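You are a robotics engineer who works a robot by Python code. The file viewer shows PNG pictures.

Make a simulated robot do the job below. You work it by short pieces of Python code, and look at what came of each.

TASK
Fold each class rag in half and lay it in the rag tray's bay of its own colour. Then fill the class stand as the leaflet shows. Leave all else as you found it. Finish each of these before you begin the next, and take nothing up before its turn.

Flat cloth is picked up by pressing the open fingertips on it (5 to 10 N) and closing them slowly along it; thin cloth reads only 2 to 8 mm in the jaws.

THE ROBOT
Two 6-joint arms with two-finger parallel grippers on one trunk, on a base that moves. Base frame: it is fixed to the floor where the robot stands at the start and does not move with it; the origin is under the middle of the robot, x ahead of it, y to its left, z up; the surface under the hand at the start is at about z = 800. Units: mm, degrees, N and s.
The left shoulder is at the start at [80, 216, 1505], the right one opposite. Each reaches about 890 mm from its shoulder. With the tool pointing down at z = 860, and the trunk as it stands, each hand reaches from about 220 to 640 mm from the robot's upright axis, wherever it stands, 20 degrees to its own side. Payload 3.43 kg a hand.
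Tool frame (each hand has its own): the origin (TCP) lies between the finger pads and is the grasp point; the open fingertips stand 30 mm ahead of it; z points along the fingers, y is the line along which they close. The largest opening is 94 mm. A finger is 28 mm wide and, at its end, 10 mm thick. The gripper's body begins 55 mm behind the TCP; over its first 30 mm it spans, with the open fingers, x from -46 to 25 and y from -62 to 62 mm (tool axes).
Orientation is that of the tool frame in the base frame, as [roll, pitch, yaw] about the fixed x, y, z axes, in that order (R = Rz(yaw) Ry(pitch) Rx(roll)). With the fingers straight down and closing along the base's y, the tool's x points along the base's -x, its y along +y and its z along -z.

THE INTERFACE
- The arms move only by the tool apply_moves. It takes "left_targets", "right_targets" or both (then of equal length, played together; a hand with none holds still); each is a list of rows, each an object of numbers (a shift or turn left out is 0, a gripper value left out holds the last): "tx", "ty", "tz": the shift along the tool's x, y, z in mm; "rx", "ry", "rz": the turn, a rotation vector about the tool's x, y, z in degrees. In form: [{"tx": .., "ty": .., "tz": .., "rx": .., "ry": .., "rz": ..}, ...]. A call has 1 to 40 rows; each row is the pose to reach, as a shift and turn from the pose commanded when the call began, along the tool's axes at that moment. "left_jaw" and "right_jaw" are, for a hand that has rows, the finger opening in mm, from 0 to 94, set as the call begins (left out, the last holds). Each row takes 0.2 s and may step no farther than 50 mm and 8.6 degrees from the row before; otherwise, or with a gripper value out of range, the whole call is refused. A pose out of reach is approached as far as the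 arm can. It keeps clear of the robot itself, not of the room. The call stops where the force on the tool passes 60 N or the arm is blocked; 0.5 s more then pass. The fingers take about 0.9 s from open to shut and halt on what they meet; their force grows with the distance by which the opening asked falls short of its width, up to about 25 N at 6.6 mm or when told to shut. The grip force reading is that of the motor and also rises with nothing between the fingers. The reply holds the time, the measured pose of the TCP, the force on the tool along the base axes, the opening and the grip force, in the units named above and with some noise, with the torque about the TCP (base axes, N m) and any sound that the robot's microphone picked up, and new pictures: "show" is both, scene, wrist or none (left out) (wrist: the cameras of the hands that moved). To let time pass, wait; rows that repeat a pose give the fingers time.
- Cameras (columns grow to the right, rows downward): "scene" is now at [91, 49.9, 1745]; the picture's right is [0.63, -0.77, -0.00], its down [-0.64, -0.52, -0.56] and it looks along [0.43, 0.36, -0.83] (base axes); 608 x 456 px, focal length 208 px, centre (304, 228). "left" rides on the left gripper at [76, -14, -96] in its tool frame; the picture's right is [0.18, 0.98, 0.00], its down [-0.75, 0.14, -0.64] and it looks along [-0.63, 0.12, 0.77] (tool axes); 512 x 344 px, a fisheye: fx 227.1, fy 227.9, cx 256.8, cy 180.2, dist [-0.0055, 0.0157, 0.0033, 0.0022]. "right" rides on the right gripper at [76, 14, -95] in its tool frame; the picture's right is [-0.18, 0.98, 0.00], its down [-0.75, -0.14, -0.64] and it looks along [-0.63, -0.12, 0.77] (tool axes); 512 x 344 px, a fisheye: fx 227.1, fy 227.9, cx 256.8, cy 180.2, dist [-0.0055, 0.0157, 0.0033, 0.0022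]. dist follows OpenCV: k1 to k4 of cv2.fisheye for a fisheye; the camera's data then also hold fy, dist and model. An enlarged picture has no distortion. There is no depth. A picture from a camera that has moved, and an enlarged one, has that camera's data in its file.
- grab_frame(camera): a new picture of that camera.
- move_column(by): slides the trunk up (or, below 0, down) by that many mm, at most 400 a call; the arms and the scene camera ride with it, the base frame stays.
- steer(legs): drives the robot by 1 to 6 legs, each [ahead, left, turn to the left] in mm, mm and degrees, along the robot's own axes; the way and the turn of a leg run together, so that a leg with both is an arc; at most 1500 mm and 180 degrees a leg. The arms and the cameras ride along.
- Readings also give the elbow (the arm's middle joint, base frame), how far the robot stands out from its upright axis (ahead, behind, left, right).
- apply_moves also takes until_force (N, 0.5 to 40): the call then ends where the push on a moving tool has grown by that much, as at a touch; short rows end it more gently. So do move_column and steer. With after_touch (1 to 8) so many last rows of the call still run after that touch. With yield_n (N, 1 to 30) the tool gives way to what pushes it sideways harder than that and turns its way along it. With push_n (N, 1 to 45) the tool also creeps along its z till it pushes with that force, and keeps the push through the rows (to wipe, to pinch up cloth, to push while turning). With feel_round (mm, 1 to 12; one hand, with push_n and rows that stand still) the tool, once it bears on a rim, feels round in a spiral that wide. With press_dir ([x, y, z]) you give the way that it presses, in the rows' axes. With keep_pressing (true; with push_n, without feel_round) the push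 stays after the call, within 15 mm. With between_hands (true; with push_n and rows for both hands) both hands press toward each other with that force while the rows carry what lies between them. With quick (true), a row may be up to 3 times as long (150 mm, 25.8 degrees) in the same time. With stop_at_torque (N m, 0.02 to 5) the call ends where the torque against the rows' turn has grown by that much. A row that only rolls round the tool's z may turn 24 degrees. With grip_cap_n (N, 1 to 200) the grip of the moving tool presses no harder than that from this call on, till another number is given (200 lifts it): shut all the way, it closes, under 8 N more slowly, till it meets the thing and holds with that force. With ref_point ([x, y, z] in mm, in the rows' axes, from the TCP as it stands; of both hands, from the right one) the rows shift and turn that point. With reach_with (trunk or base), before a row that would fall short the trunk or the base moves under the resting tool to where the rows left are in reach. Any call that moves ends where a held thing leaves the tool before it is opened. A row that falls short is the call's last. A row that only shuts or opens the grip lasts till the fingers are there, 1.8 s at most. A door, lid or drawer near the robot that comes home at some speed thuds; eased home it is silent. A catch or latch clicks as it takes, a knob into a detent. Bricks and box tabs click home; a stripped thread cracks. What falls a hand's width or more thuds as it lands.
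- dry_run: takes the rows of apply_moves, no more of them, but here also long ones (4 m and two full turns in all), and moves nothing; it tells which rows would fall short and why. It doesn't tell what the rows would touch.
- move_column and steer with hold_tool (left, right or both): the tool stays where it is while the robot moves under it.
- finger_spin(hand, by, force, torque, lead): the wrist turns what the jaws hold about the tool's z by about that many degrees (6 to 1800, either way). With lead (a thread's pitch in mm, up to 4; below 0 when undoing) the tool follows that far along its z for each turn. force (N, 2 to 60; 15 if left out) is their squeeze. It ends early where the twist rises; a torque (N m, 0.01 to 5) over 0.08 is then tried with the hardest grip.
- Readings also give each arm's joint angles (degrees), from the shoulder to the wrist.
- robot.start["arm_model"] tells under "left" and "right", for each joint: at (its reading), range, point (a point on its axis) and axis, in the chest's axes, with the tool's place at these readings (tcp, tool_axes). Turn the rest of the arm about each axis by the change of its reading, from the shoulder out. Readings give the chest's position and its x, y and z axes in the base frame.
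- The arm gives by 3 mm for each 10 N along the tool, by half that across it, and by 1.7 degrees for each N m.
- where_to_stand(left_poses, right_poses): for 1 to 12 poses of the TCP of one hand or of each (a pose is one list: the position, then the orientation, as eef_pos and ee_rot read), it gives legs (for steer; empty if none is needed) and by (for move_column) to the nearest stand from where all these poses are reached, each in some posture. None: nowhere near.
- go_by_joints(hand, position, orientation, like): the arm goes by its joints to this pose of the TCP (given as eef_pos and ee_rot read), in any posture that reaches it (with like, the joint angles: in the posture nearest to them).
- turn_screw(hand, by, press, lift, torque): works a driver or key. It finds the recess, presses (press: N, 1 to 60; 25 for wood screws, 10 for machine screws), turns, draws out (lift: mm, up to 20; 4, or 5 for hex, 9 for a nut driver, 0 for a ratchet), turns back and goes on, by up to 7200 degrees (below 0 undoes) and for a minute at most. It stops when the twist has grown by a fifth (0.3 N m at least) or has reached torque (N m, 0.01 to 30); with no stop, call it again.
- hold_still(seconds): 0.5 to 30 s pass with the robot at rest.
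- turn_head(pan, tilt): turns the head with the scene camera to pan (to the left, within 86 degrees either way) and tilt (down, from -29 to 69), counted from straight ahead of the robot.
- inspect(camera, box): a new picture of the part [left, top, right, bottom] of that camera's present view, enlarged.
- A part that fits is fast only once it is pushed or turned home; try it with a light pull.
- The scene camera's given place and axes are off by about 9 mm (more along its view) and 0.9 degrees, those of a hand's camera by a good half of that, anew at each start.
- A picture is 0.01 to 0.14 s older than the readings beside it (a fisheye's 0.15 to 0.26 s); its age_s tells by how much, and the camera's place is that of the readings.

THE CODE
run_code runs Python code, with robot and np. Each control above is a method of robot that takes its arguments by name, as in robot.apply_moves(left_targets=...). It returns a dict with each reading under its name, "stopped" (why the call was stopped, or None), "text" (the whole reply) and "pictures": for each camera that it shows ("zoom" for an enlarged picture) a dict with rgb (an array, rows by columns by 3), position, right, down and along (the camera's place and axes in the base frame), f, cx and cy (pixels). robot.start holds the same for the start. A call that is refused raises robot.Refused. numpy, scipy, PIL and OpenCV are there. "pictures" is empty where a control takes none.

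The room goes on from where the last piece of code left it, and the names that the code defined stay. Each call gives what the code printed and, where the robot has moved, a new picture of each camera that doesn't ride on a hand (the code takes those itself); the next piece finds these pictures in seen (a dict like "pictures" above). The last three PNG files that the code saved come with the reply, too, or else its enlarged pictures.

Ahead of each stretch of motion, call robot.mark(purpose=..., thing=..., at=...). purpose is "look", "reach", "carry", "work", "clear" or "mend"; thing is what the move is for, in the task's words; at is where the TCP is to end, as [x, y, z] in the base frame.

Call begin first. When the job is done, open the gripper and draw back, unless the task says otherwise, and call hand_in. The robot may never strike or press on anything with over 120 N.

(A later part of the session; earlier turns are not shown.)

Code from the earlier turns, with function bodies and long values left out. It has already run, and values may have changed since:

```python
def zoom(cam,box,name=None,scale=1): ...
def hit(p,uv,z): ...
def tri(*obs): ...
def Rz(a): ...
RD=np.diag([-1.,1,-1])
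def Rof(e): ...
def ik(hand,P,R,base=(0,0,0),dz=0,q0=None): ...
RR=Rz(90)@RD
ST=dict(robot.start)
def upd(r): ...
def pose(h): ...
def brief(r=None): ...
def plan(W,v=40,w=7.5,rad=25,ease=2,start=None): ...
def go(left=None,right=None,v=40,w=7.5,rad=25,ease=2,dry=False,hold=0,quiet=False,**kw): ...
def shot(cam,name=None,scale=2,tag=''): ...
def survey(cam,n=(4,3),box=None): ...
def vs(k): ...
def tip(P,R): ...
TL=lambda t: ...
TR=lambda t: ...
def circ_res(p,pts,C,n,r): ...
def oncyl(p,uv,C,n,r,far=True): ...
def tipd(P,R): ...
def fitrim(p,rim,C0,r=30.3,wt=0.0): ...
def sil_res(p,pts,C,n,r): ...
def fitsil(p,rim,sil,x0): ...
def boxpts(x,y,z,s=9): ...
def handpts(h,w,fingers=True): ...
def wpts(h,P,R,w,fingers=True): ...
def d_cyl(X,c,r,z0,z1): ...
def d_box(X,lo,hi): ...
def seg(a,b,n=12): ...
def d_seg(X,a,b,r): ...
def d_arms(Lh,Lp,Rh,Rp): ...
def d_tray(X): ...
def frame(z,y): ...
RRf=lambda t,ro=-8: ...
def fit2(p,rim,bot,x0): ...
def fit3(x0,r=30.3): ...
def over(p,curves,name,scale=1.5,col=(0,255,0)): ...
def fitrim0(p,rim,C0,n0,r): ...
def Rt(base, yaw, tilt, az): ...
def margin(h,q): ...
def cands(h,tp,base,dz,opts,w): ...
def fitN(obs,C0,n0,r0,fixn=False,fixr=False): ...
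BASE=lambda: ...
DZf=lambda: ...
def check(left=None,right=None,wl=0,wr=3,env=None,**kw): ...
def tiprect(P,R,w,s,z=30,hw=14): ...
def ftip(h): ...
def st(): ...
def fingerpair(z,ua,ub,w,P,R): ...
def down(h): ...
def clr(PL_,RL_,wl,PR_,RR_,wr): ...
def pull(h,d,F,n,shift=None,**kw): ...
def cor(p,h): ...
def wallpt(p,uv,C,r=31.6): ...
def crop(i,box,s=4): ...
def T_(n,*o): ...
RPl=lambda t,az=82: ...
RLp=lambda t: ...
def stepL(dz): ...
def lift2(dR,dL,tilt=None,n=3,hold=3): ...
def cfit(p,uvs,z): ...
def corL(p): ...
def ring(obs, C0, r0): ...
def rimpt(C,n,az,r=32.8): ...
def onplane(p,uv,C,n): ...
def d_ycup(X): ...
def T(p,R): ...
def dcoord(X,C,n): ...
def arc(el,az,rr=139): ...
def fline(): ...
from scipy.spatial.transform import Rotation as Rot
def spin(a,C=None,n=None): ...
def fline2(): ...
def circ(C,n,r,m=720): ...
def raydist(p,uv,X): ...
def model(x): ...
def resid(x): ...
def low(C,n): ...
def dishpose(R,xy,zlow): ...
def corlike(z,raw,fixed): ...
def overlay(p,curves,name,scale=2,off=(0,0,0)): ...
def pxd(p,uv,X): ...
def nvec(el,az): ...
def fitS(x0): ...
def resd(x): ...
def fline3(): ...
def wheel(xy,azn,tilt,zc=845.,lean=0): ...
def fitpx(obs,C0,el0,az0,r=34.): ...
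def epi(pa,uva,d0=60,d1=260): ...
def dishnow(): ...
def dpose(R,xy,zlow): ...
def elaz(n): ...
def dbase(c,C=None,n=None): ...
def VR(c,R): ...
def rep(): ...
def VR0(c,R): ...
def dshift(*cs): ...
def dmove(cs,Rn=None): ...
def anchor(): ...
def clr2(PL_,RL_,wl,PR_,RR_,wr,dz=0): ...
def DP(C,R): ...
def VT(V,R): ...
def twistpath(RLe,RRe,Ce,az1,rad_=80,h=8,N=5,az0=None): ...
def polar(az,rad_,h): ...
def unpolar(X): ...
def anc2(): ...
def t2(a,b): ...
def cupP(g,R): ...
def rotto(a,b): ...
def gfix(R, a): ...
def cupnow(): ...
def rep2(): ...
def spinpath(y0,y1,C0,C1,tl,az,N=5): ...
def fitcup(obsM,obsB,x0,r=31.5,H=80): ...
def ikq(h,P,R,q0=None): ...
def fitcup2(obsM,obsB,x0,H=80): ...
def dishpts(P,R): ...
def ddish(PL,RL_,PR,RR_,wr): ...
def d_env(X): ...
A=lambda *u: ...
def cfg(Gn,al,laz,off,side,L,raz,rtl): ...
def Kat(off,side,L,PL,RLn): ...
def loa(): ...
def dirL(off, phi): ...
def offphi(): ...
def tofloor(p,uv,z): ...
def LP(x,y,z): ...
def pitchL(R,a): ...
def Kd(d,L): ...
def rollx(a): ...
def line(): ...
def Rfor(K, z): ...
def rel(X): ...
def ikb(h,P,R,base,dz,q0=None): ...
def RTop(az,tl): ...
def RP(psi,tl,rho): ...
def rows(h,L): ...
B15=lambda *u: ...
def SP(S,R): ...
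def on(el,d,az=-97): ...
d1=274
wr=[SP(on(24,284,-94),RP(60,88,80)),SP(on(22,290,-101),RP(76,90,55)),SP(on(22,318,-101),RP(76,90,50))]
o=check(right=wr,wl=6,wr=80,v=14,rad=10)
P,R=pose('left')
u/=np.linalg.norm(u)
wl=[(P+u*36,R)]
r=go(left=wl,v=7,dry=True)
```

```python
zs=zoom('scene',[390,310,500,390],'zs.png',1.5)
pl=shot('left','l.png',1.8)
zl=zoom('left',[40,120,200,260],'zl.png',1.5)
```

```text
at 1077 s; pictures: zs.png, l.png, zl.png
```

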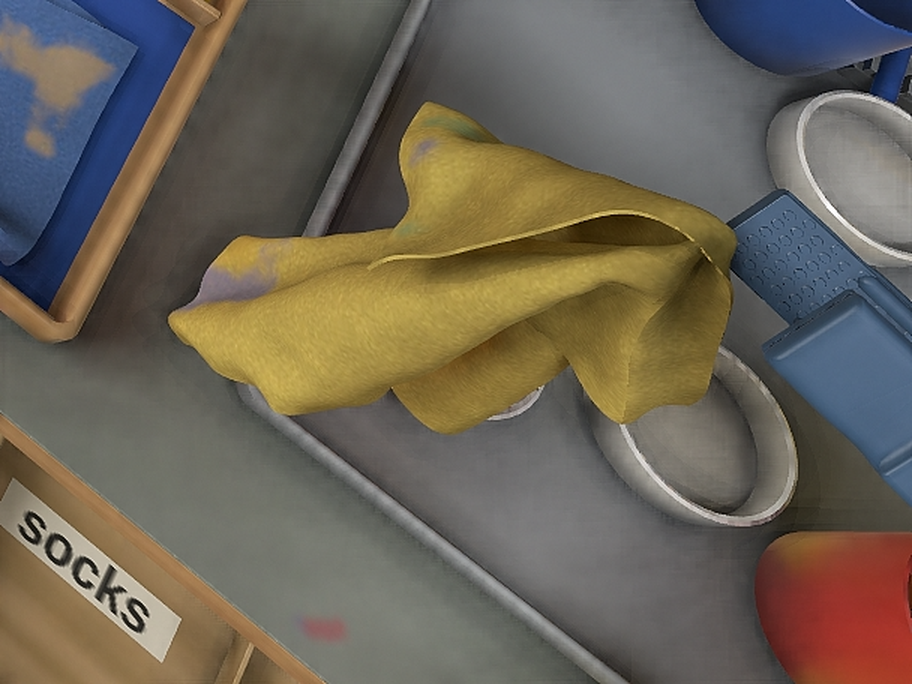

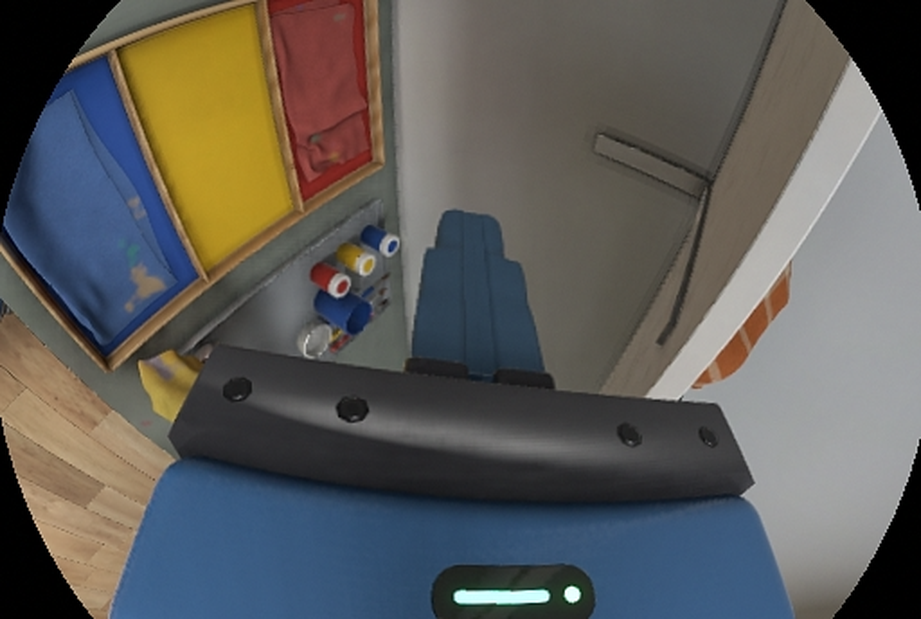

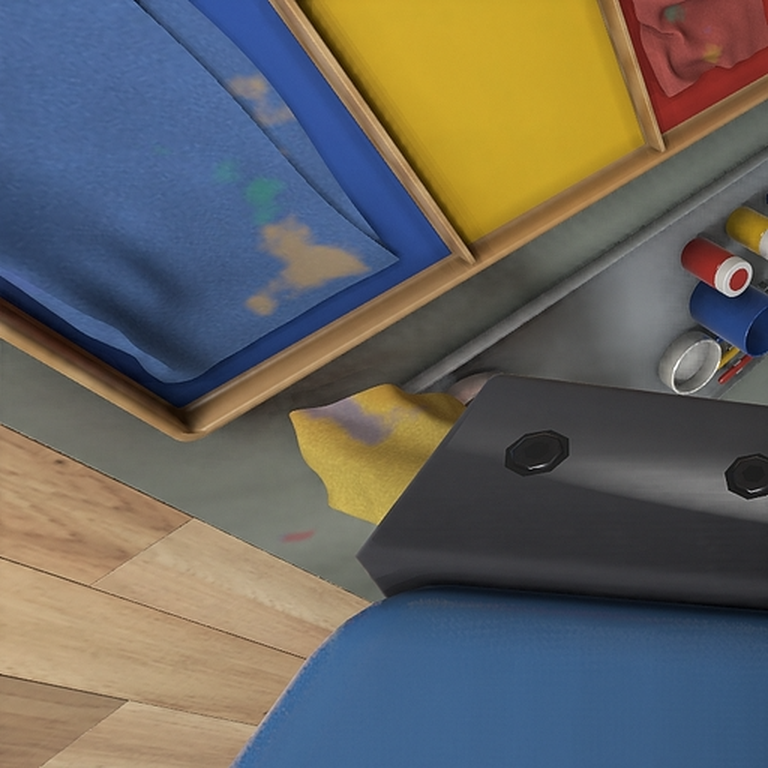

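```python
S_t=np.array([0,-40,30.])
wr=[SP((445,-135,1110),RP(66,86,40)),SP((490,-40,1150),RP(52,78,20)),SP((525,50,1155),RP(42,74,5))]
wl=[T((500,185,1140),RP(-20,66,65)),T((465,175,1075),RP(-32,78,30)),T((440,135,1035),RP(-42,85,0))]
o=check(left=wl,right=wr,wl=94,wr=80,v=22,rad=25)
assert o[:,3:].min()>-1.5 and o[:,2].min()>15 and o[:,:2].min()>15
r=go(left=wl,right=wr,v=22,rad=25,dry=True); assert 'every row' in r['text']
robot.mark(purpose='mend',thing='yellow rag',at=[float(x) for x in wl[-1][0]])
go(left=wl,right=wr,v=22,rad=25,left_jaw=94,grip_cap_n=200)
pl=shot('left','l.png',1.8);pr=shot('right','r.png',1.8)
zs=zoom('scene',[350,210,480,340],'zs.png',1.5)
```

```text
rows 16 min envL,envR,arms,-ikL,-ikR [ 62. 120.  92.  -0.  -0.] at [ 0 15 15  4  2]
dry 16 rows: every row is in reach
t 1082.1 stopped: None chest [  -1.1   87.1 1421.6]
  left [ 419.1  154.  1037.7] [179.7  85.  137.7] F [-0.6 -0.1  0.2] w 94.1 g 0.1 q [ -4. -26. 119.  79. -39. -80.]
  right [ 477.1   61.9 1167.3] [ 161.9   73.6 -156.5] F [ 0.1  0.2 -0.3] w 79.6 g 0.0 q [-12.  -9. 136.  34. -60. -22.]
  > left joints allow a turn about the tool's z of: [90.0, -250.0]
  > right joints allow a turn about the tool's z of: [190.0, -150.0]
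at 1082 s; pictures: scene, l.png, r.png, zs.png
```

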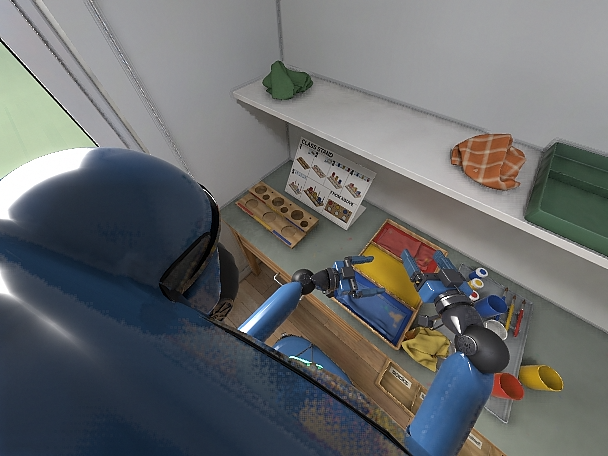

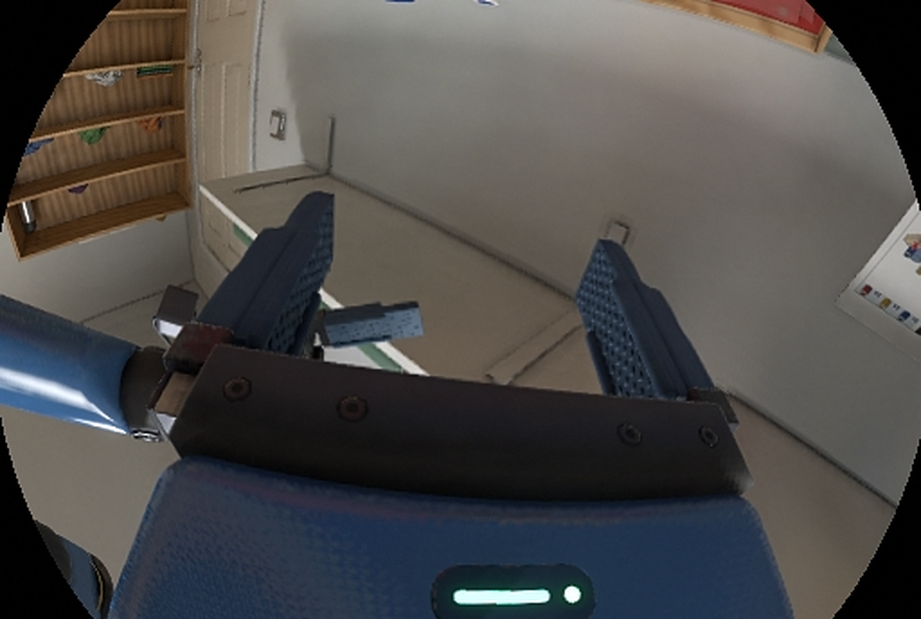

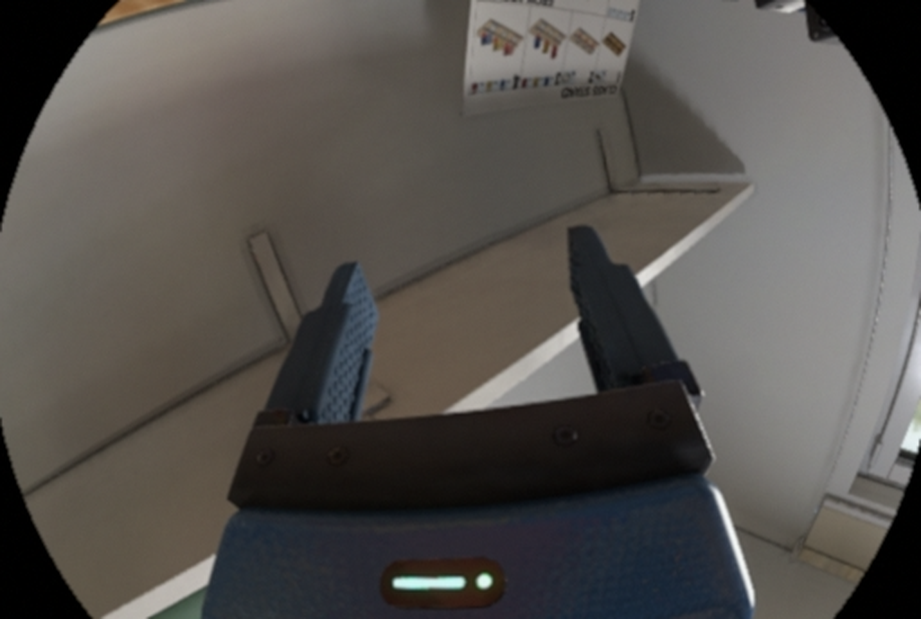

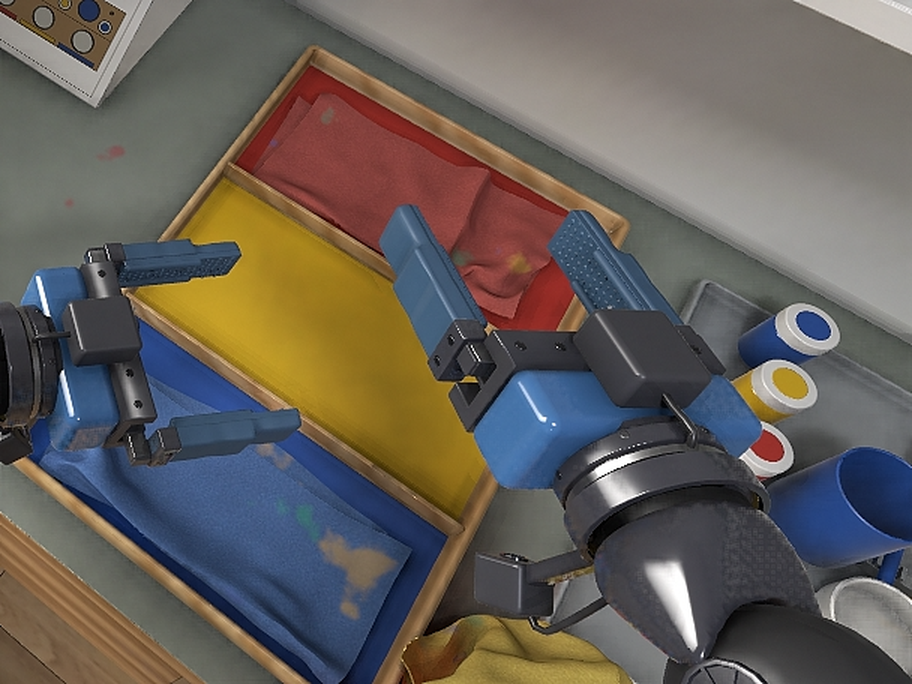

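```python
zs=zoom('scene',[385,305,475,385],'zs.png',1.5)
print(ST['text'][-600:])
for uv in ((150,330),(600,330),(400,150),(400,560)): print(uv,hit(zs,B15(*uv),815))
```

```text
[0.1, 0.2, -0.3]
right_ft_torque: [0.02, 0.01, -0.03]
right_gripper_width: 79.6
right_grip_force: 0.0
right_joint angles: [-12.1, -8.7, 0.0, 136.2, 33.5, -60.1, -21.8]
right_elbow: [63.6, -132.0, 1058.9]
left joints allow a turn about the tool's z of: [90.0, -250.0]
right joints allow a turn about the tool's z of: [190.0, -150.0]
trunk travel left (down, up): [-754.0, 86.0]
robot x, y, heading: [-0.6, 88.3, 0.3]
stands out: [535.0, 333.0, 349.0, 348.0]
chest position: [-1.1, 87.1, 1421.6]
chest axes: [[1.0, 0.0081, 0.0], [-0.0081, 1.0, -0.0001], [0.0, 0.0001, 1.0]]
head pan, tilt: [39.3, 55.8]
(150, 330) [354.8 -60.1 815. ]
(600, 330) [ 475.2 -204.6  815. ]
(400, 150) [ 489.4 -113.1  815. ]
(400, 560) [ 344.4 -171.5  815. ]
at 1082 s; pictures: zs.png
```

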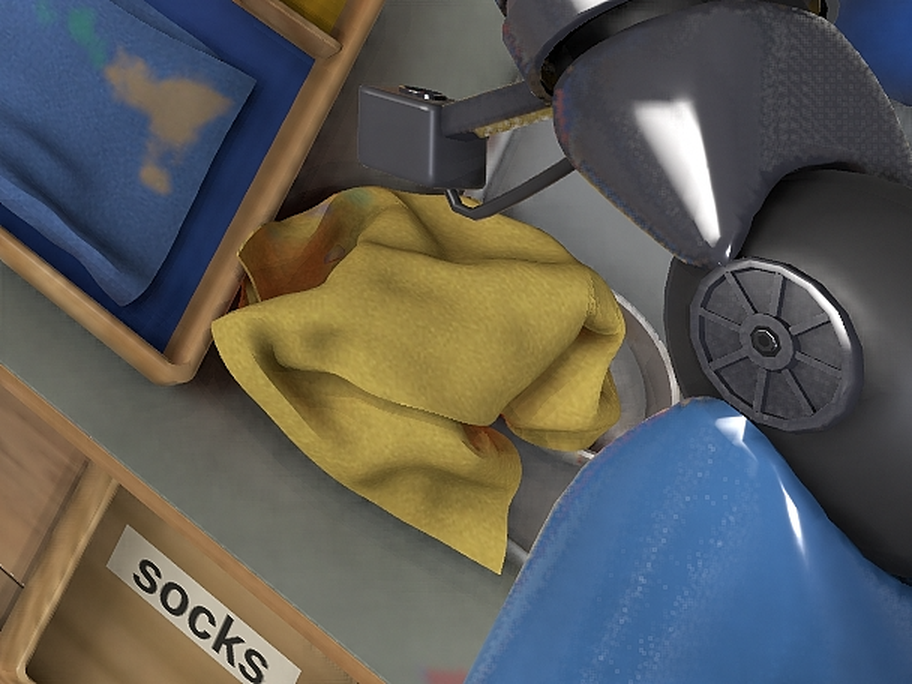

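```python
for uv in ((502,573),(520,460),(400,512),(300,450),(213,323)): print(uv,hit(zs,B15(*uv),805)+np.array([6,24,0]))
zs_a=zs
wr=[T((470,-40,1090),RP(25,55,-25)),T((420,-140,980),RP(5,25,-65)),T((385,-172,895),RR)]
o=check(right=wr,wl=94,wr=30,v=35,rad=40)
assert o[:,3:].min()>-1 and o[:,2].min()>15 and o[:,:2].min()>15
r=go(right=wr,v=35,rad=40,dry=True); assert 'every row' in r['text']
robot.mark(purpose='mend',thing='yellow rag corner',at=[float(x) for x in wr[-1][0]])
go(right=wr,v=35,rad=40,right_jaw=30)
pr=shot('right','r.png',1.8); prc=cor(pr,'right')
zr=zoom('right',[150,20,370,220],'zr.png',1.5); zrc=cor(zr,'right')
zs=zoom('scene',[385,305,475,385],'zs.png',1.5)
```

```text
(502, 573) [ 375.1 -183.8  805. ]
(520, 460) [ 417.6 -175.6  805. ]
(400, 512) [ 368.9 -144.9  805. ]
(300, 450) [ 363.4 -105.1  805. ]
(213, 323) [383.4 -57.8 805. ]
rows 16 min envL,envR,arms,-ikL,-ikR [125.  91.  98.  -0.  -0.] at [ 0 15  0  0 13]
dry 16 rows: every row is in reach
t 1085.6 stopped: None chest [  -0.9   87.  1421.6]
  left [ 419.   153.8 1037.7] [179.5  85.  137.5] F [-0.2 -0.6 -1.1] w 94.1 g 0.0 q [ -4. -26. 119.  79. -39. -80.]
  right [ 385.6 -173.3  927.1] [179.9  -0.4 -90.3] F [0.4 0.  1.4] w 30.1 g 0.0 q [   9.   -6.  116.   -0. -110.  -98.]
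  > right joints allow a turn about the tool's z of: [270.0, -70.0]
at 1086 s; pictures: scene, r.png, zr.png, zs.png
```

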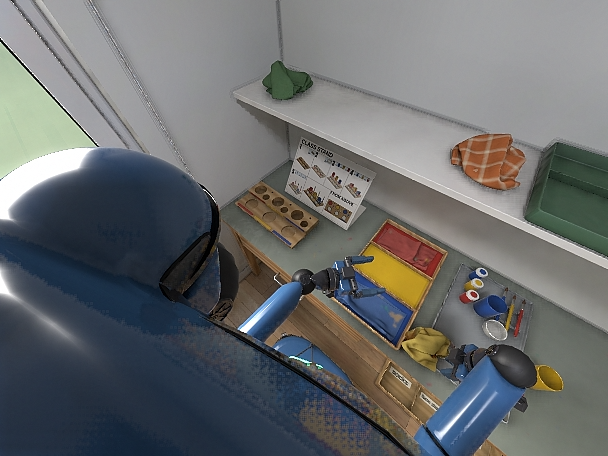

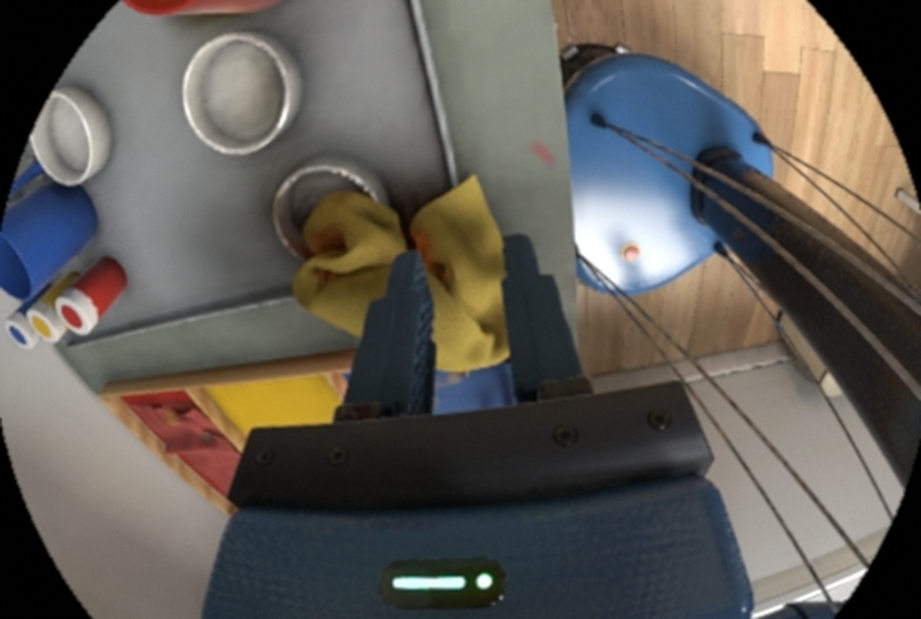

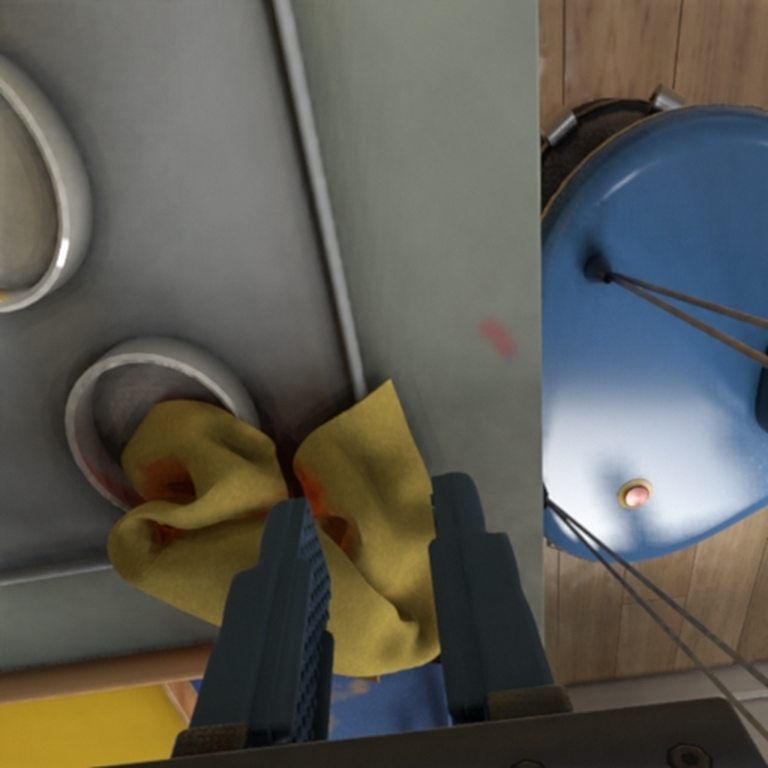

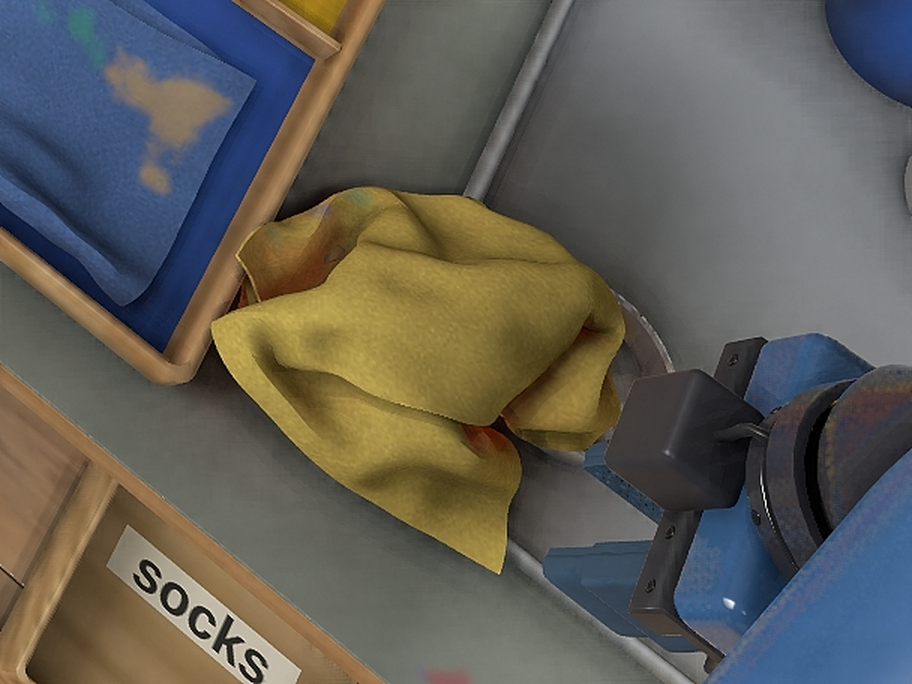

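```python
P,R=pose('right')
# scene bias from the tray rim / paint spot seen by both
sp_r=hit(zrc,B15(497,340),800); sp_s=hit(zs,B15(448,680),800); print(sp_r,sp_s,sp_r-sp_s)
zsc=dict(zs); zsc['position']=np.array(zs['position'])+(sp_r-sp_s)
print('corner',tri((zrc,B15(390,379)),(zsc,B15(501,573))))
for z in (803,810,816): print(z,hit(zrc,B15(390,379),z))
print('rim',hit(zrc,B15(358,390),814),hit(zrc,B15(322,200),814))
print('edge +x',tri((zrc,B15(295,460)),(zsc,B15(520,465))))
print('edge +y',hit(zrc,B15(432,482),805),hit(zrc,B15(412,430),805))
zr2=zoom('right',[225,85,305,165],'zr.png',1.5)
zs2=zoom('scene',[410,345,445,378],'zs.png',1.5)
```

```text
[ 338.  -184.9  800. ] [ 323.4 -206.4  800. ] [14.6 21.5  0. ]
corner (array([ 378.8, -182.8,  814.4]), [1.5862468805107208, 1.586246880510675])
803 [ 377.7 -179.6  803. ]
810 [ 377.5 -181.9  810. ]
816 [ 377.3 -184.   816. ]
rim [ 389.1 -181.7  814. ] [ 388.3 -238.1  814. ]
edge +x (array([ 414.2, -168.1,  831.9]), [0.1671920012598087, 0.16719200125981895])
edge +y [ 367.8 -136.2  805. ] [ 372.6 -159.6  805. ]
at 1086 s; pictures: zr.png, zs.png
```

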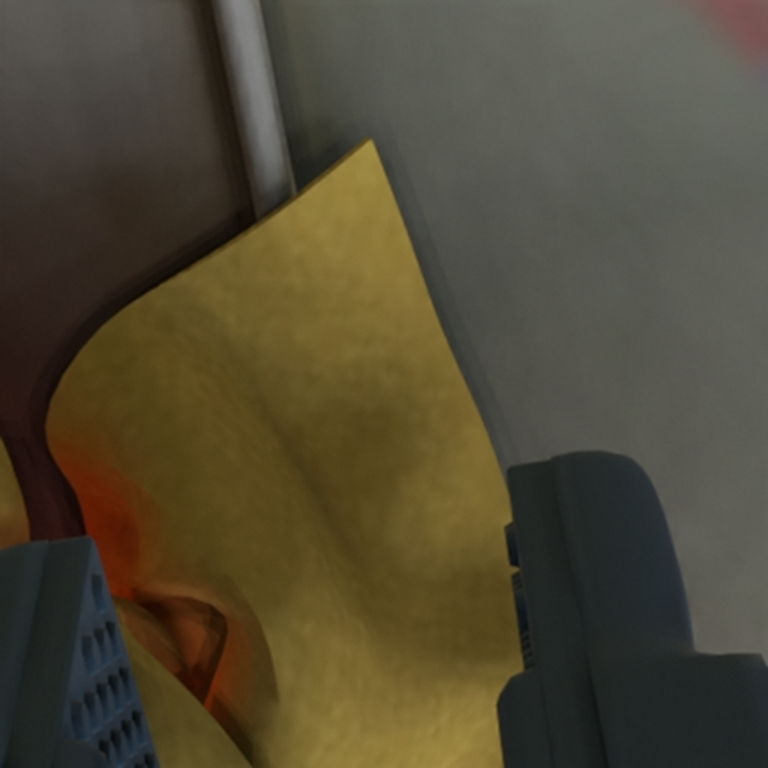

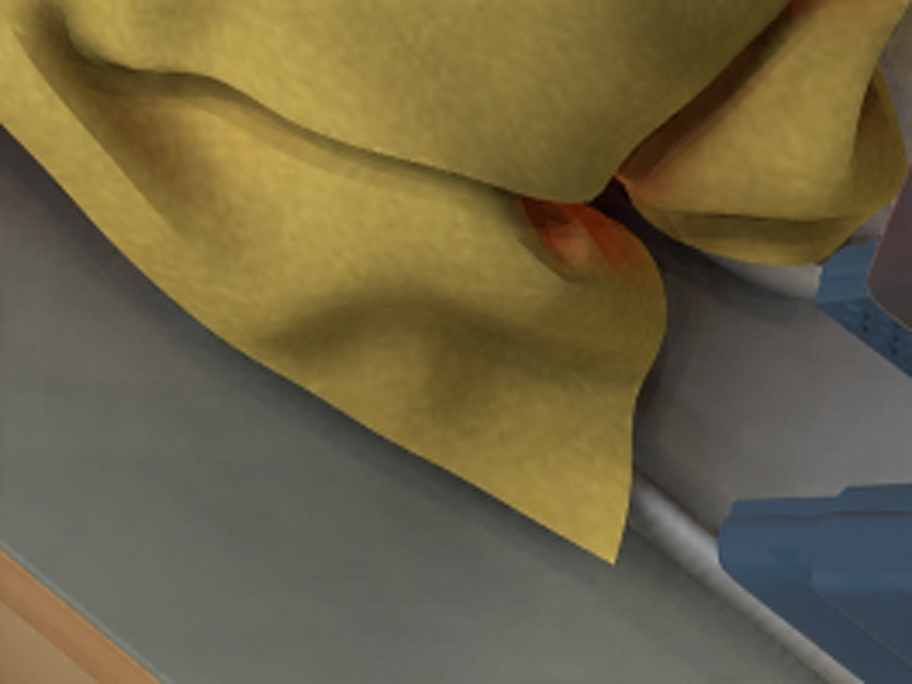

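```python
wr=[T((372,-168,870),Rz(12)@RD),T((370,-167,828),RD)]
print(Rot.from_matrix(pose('right')[1].T@RD).as_rotvec(degrees=True))
wr=[T((373,-168,862),Rz(15)@RD if (Rot.from_matrix(pose('right')[1].T@(Rz(15)@RD)).magnitude()<np.pi/2) else Rz(-15)@RD),T((370,-167,828),RD)]
o=check(right=wr,wl=94,wr=46,v=20,rad=15)
assert o[:,3:].min()>-1 and o[:,2].min()>15 and o[:,:2].min()>15
r=go(right=wr,v=20,rad=15,dry=True); assert 'every row' in r['text']
robot.mark(purpose='reach',thing='yellow rag corner',at=[float(x) for x in wr[-1][0]])
go(right=wr,v=20,rad=15,right_jaw=46)
zr=zoom('right',[170,80,350,240],'zr.png',1.5); zrc2=cor(zr,'right')
zs=zoom('scene',[410,335,470,390],'zs.png',1.5)
```

```text
[-0.2 -0.4 89.7]
rows 14 min envL,envR,arms,-ikL,-ikR [125.  24. 201.  -0.  -0.] at [ 0 13  9  0  0]
dry 14 rows: every row is in reach
t 1088.8 stopped: None chest [  -1.1   87.  1421.6]
  left [ 418.8  153.9 1037.8] [179.3  85.  137.4] F [-0.7  1.1  0.1] w 94.1 g 0.1 q [ -4. -26. 119.  79. -39. -80.]
  right [ 368.4 -167.1  858.4] [-179.8   -0.1 -179.8] F [-0.3  0.2  0. ] w 46.0 g 0.0 q [  8. -10. 108.  -0. -98.  -8.]
  > right joints allow a turn about the tool's z of: [180.0, -160.0]
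at 1089 s; pictures: scene, zr.png, zs.png
```

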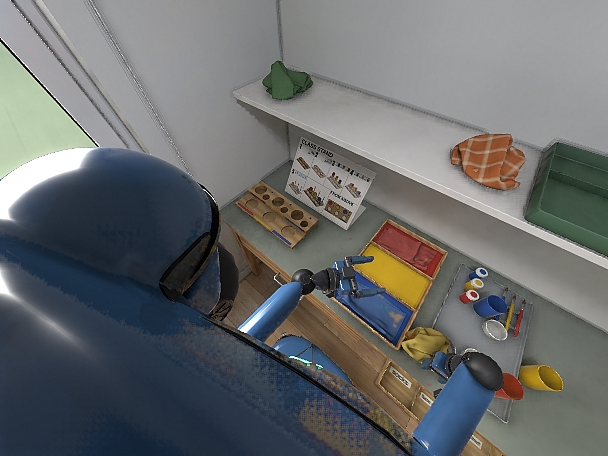

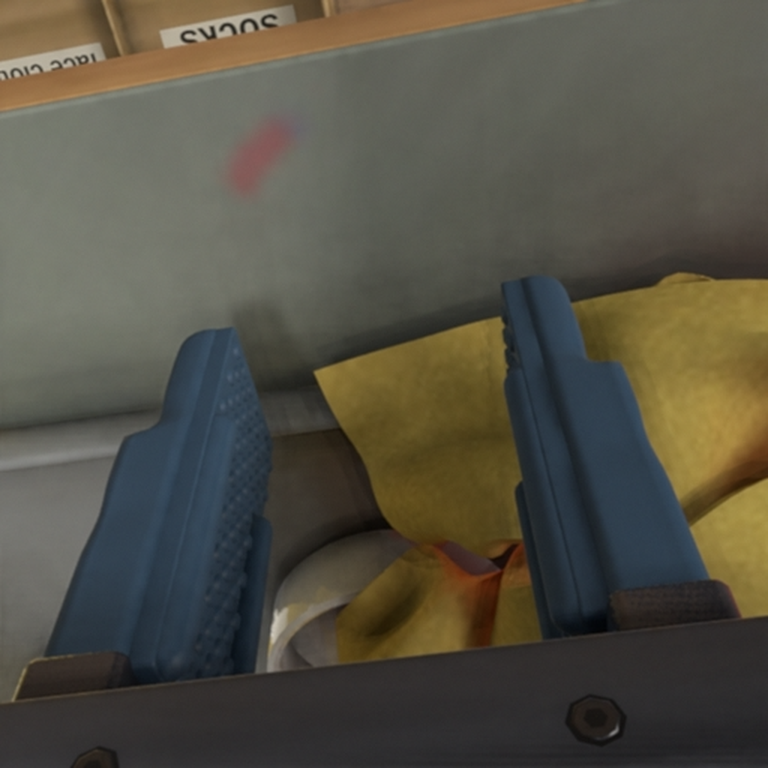

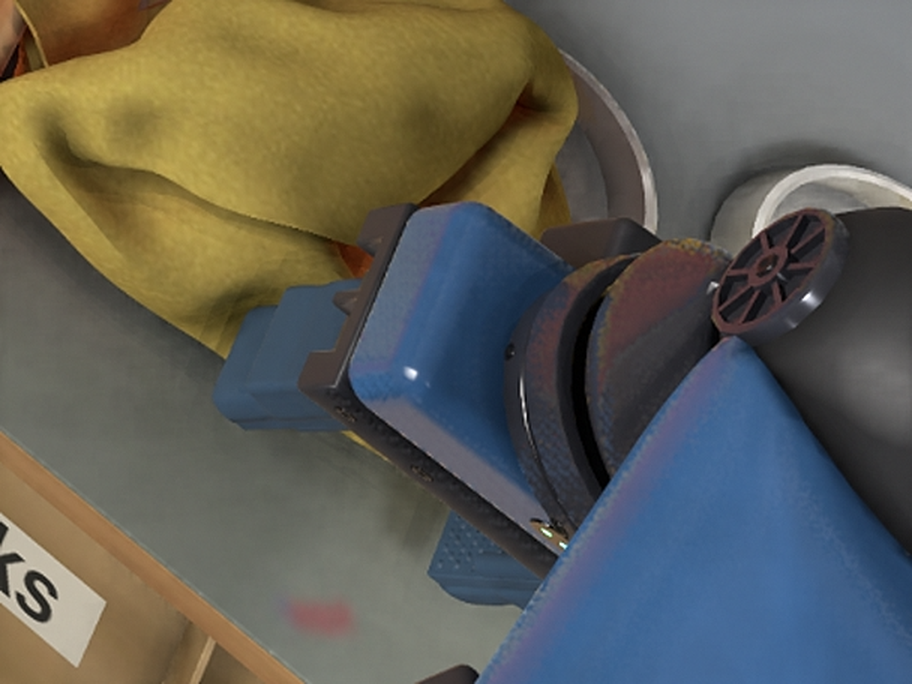

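```python
print('corner',tri((zrc,B15(390,379)),(zrc2,B15(314,372))))
print('spot',tri((zrc,B15(497,340)),(zrc2,B15(260,155))))
for z in (808,811,814): print(z,hit(zrc2,B15(300,415),z),hit(zrc2,B15(300,432),z),hit(zrc,B15(358,390),z))
print('rim foot',hit(zrc2,B15(300,388),800))
print(hit(zrc2,B15(500,317),806),hit(zrc2,B15(650,283),806))
```

```text
corner (array([ 377.8, -182. ,  811.6]), [0.5841814621471499, 0.5841814621471088])
spot (array([ 338.3, -184. ,  798.7]), [0.7300118592346213, 0.7300118592346433])
808 [ 390.6 -187.7  808. ] [ 395.  -188.7  808. ] [ 389.6 -179.6  808. ]
811 [ 388.5 -187.   811. ] [ 392.9 -188.   811. ] [ 389.4 -180.6  811. ]
814 [ 386.5 -186.3  814. ] [ 390.7 -187.3  814. ] [ 389.1 -181.7  814. ]
rim foot [ 389.1 -187.9  800. ]
[ 375.8 -143.7  806. ] [ 373.6 -114.8  806. ]
at 1089 s; pictures: none, as the robot has not moved
```

```python
wr=[T((371,-166,804),RD)]
robot.mark(purpose='reach',thing='yellow rag corner',at=[float(x) for x in wr[-1][0]])
go(right=wr,v=10,until_force=3,quiet=True); st()
upd(robot.apply_moves(right_targets=[{'tz':0}]*3,push_n=4)); st()
upd(robot.apply_moves(right_targets=[{'tz':0}]*8,right_jaw=0,grip_cap_n=7)); st()
zr=zoom('right',[170,80,350,240],'zr.png',1.5)
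zs=zoom('scene',[410,335,470,390],'zs.png',1.5)
```

```text
t 1090.4 None | L tip [ 441.1  133.9 1035.2] F [0.6, -0.7, 1.0] w 94.1 | R tip [ 372.7 -165.3  803.5] F [-0.1, 0.0, 0.8] w 46.0
t 1091.2 None | L tip [ 440.4  134.1 1035.7] F [0.1, 0.0, -0.2] w 94.1 | R tip [ 372.1 -166.1  801.1] F [-0.4, -0.3, 5.4] w 45.9
t 1096.0 None | L tip [ 440.2  134.4 1035.7] F [0.2, -0.6, 0.5] w 94.1 | R tip [ 373.3 -164.   802.7] F [-1.0, 2.8, 5.4] w 8.8
at 1096 s; pictures: scene, zr.png, zs.png
```

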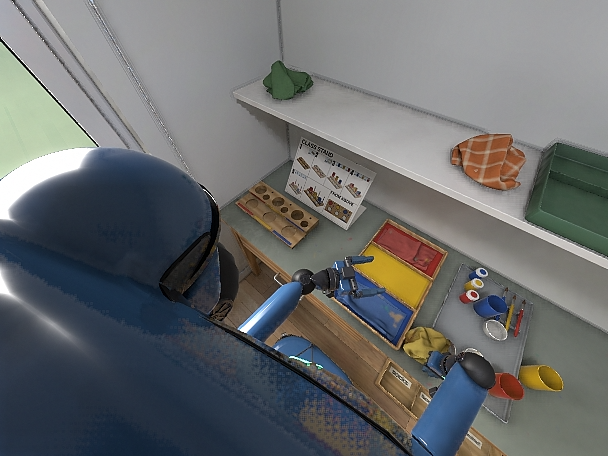

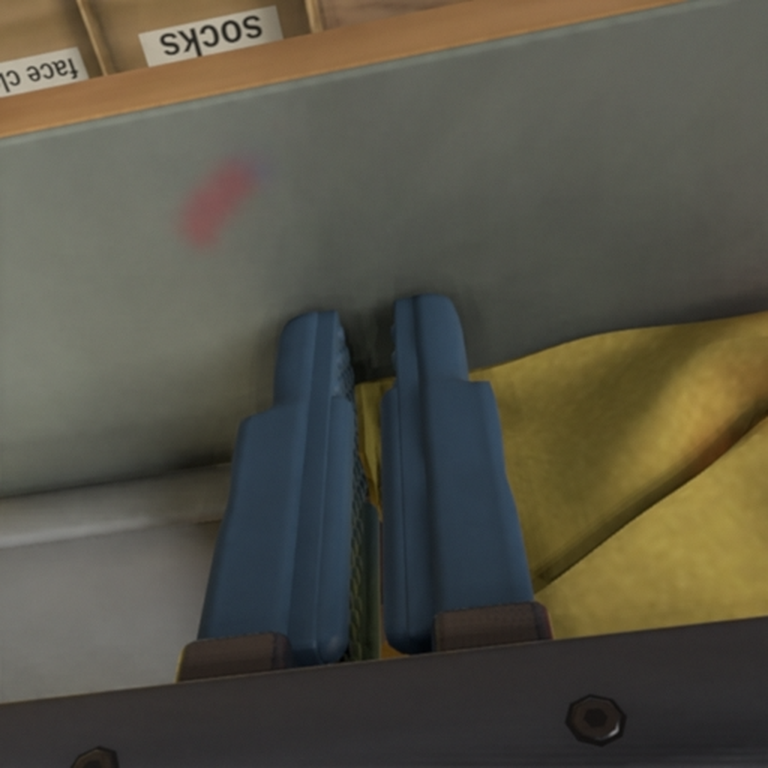

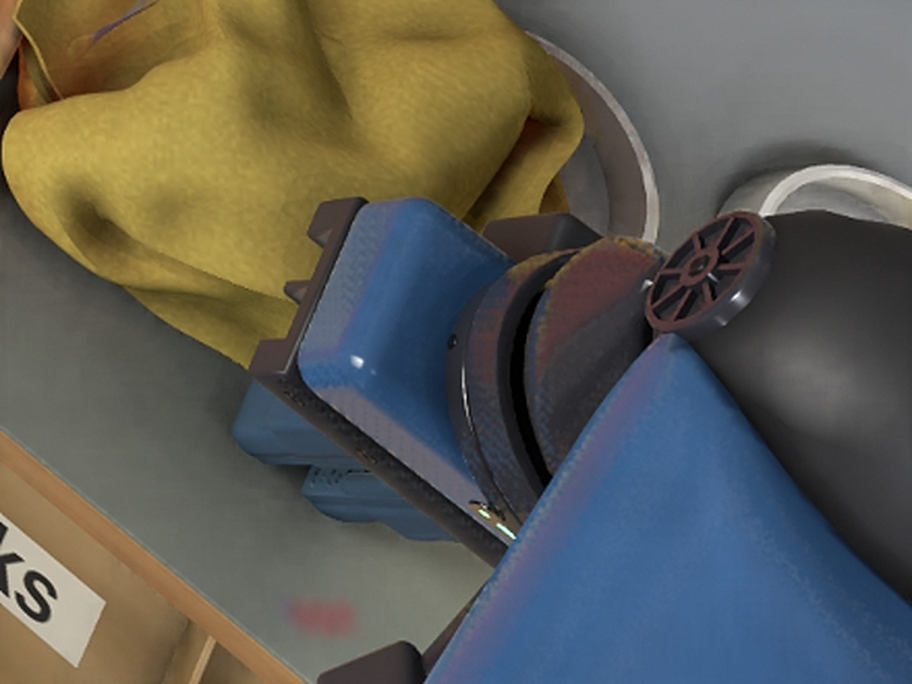

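```python
wr=[T((373,-164,835),RD),T((395,-165,900),RP(0,8,-10)),T((435,-165,965),RP(5,22,-25))]
o=check(right=wr,wl=94,wr=8,v=20,rad=20)
assert o[:,3:].min()>-1 and o[:,2].min()>15
robot.mark(purpose='carry',thing='yellow rag',at=[float(x) for x in wr[-1][0]])
go(right=wr,v=20,rad=20,right_jaw=0,grip_cap_n=13)
pr=shot('right','r.png',1.8)
zs=zoom('scene',[385,295,485,385],'zs.png',1.5)
```

```text
rows 11 min envL,envR,arms,-ikL,-ikR [125.   5. 191.  -0.  -0.] at [0 0 7 0 7]
t 1098.7 stopped: None chest [  -0.1   88.1 1421.2]
  left [ 418.5  153.9 1038.2] [179.5  85.1 137.5] F [ 0.  -0.6  0.2] w 94.1 g 0.0 q [ -4. -26. 119.  79. -39. -80.]
  right [ 424.7 -164.9  988.6] [-169.9   19.3 -148.2] F [-0.2  0.5  0.2] w 2.7 g 13.1 q [  9. -10. 129.   5. -98. -38.]
  > right joints allow a turn about the tool's z of: [210.0, -130.0]
at 1099 s; pictures: scene, r.png, zs.png
```

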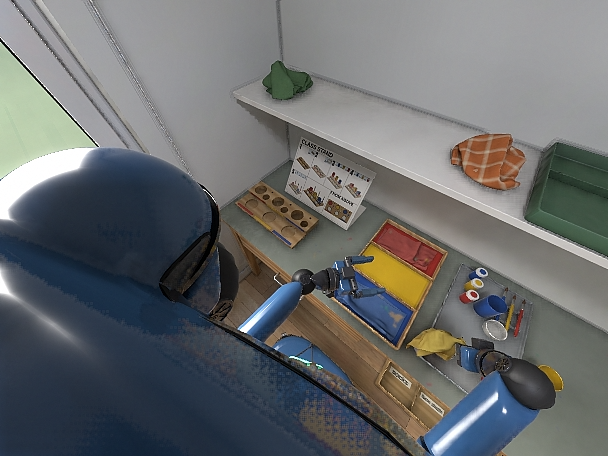

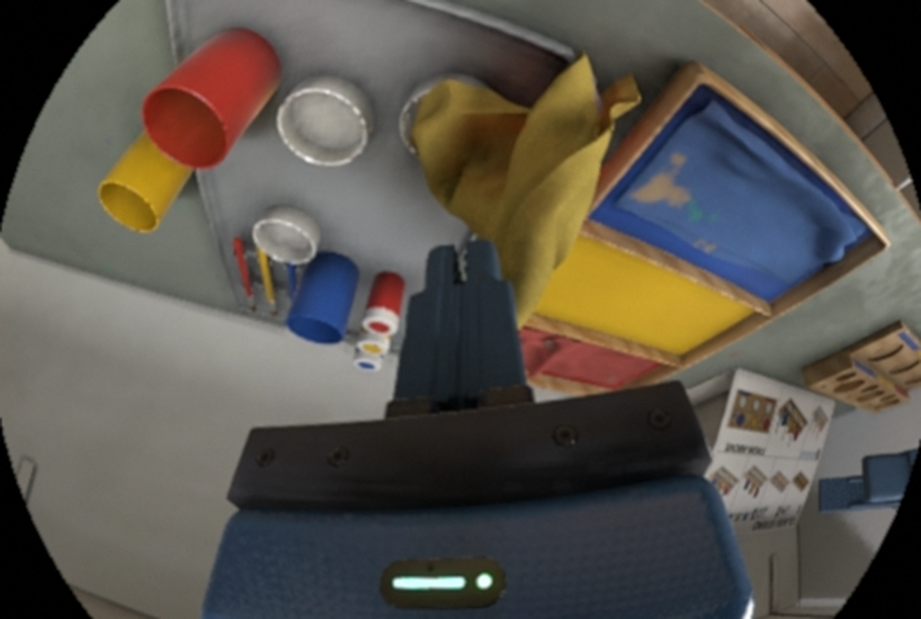

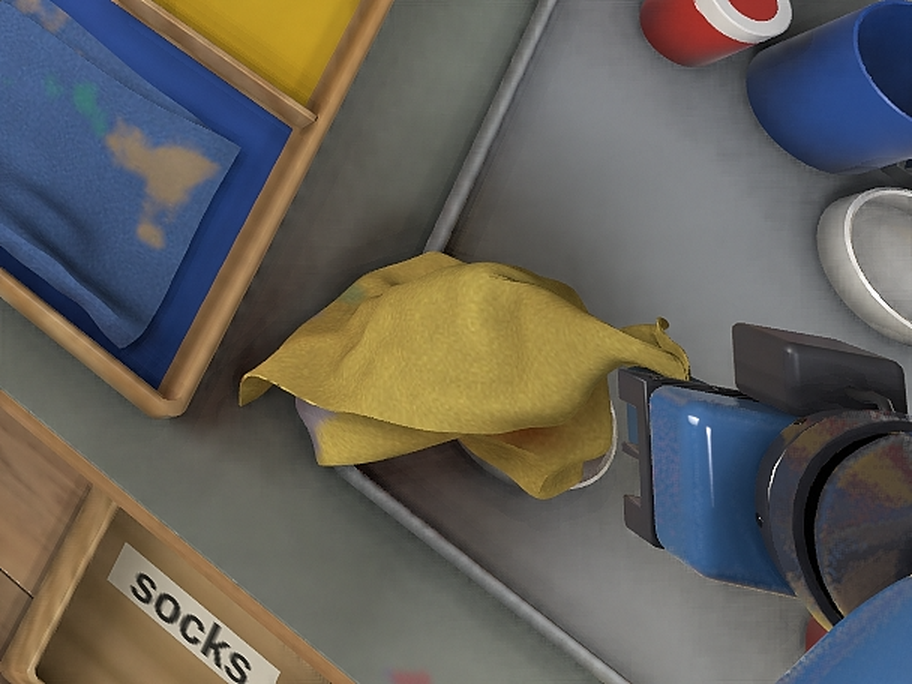

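```python
wr=[T((455,-160,1040),RP(10,36,-45)),T((475,-145,1120),RP(15,50,-65)),T((490,-120,1180),RP(18,58,-80))]
o=check(right=wr,wl=94,wr=4,v=22,rad=20)
assert o[:,3:].min()>-1 and o[:,2].min()>15
r=go(right=wr,v=22,rad=20,dry=True); assert 'every row' in r['text']
robot.mark(purpose='carry',thing='yellow rag',at=[float(x) for x in wr[-1][0]])
go(right=wr,v=22,rad=20,until_force=4)
pr=shot('right','r.png',1.8);pl=shot('left','l.png',1.8)
zs=zoom('scene',[385,265,505,385],'zs.png',1.5)
```

```text
rows 13 min envL,envR,arms,-ikL,-ikR [125. 128. 192.  -0. -12.] at [ 0 12  0  0 12]
Traceback (most recent call last):
  File "code588", line 3, in <module>
    assert o[:,3:].min()>-1 and o[:,2].min()>15
           ^^^^^^^^^^^^^^^^^^^^^^^^^^^^^^^^^^^^
AssertionError
at 1099 s; pictures: none, as the robot has not moved
```

```python
wr=[T((460,-160,1040),RP(10,36,-45)),T((495,-150,1120),RP(18,50,-65)),T((520,-125,1182),RP(24,58,-80))]
o=check(right=wr,wl=94,wr=4,v=22,rad=20)
assert o[:,3:].min()>-1 and o[:,2].min()>15
r=go(right=wr,v=22,rad=20,dry=True); assert 'every row' in r['text']
robot.mark(purpose='carry',thing='yellow rag',at=[float(x) for x in wr[-1][0]])
go(right=wr,v=22,rad=20)
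pr=shot('right','r.png',1.8);pl=shot('left','l.png',1.8)
zs=zoom('scene',[385,245,525,385],'zs.png',1.5)
```

```text
rows 13 min envL,envR,arms,-ikL,-ikR [125. 101. 192.  -0.  -0.] at [ 0 12  0  0  1]
dry 13 rows: every row is in reach
t 1101.9 stopped: None chest [  -0.1   88.  1421.2]
  left [ 418.5  153.8 1038.1] [179.5  85.  137.4] F [-0.3  0.8  1.4] w 94.1 g 0.0 q [ -4. -26. 119.  79. -39. -80.]
  right [ 495.2 -137.8 1200.1] [-122.4    8.3  -71.5] F [-0.6 -0.2 -0.3] w 2.7 g 12.9 q [  18.    4.  143.   34.  -95. -101.]
  > right joints allow a turn about the tool's z of: [270.0, -70.0]
at 1103 s; pictures: scene, r.png, l.png, zs.png
```

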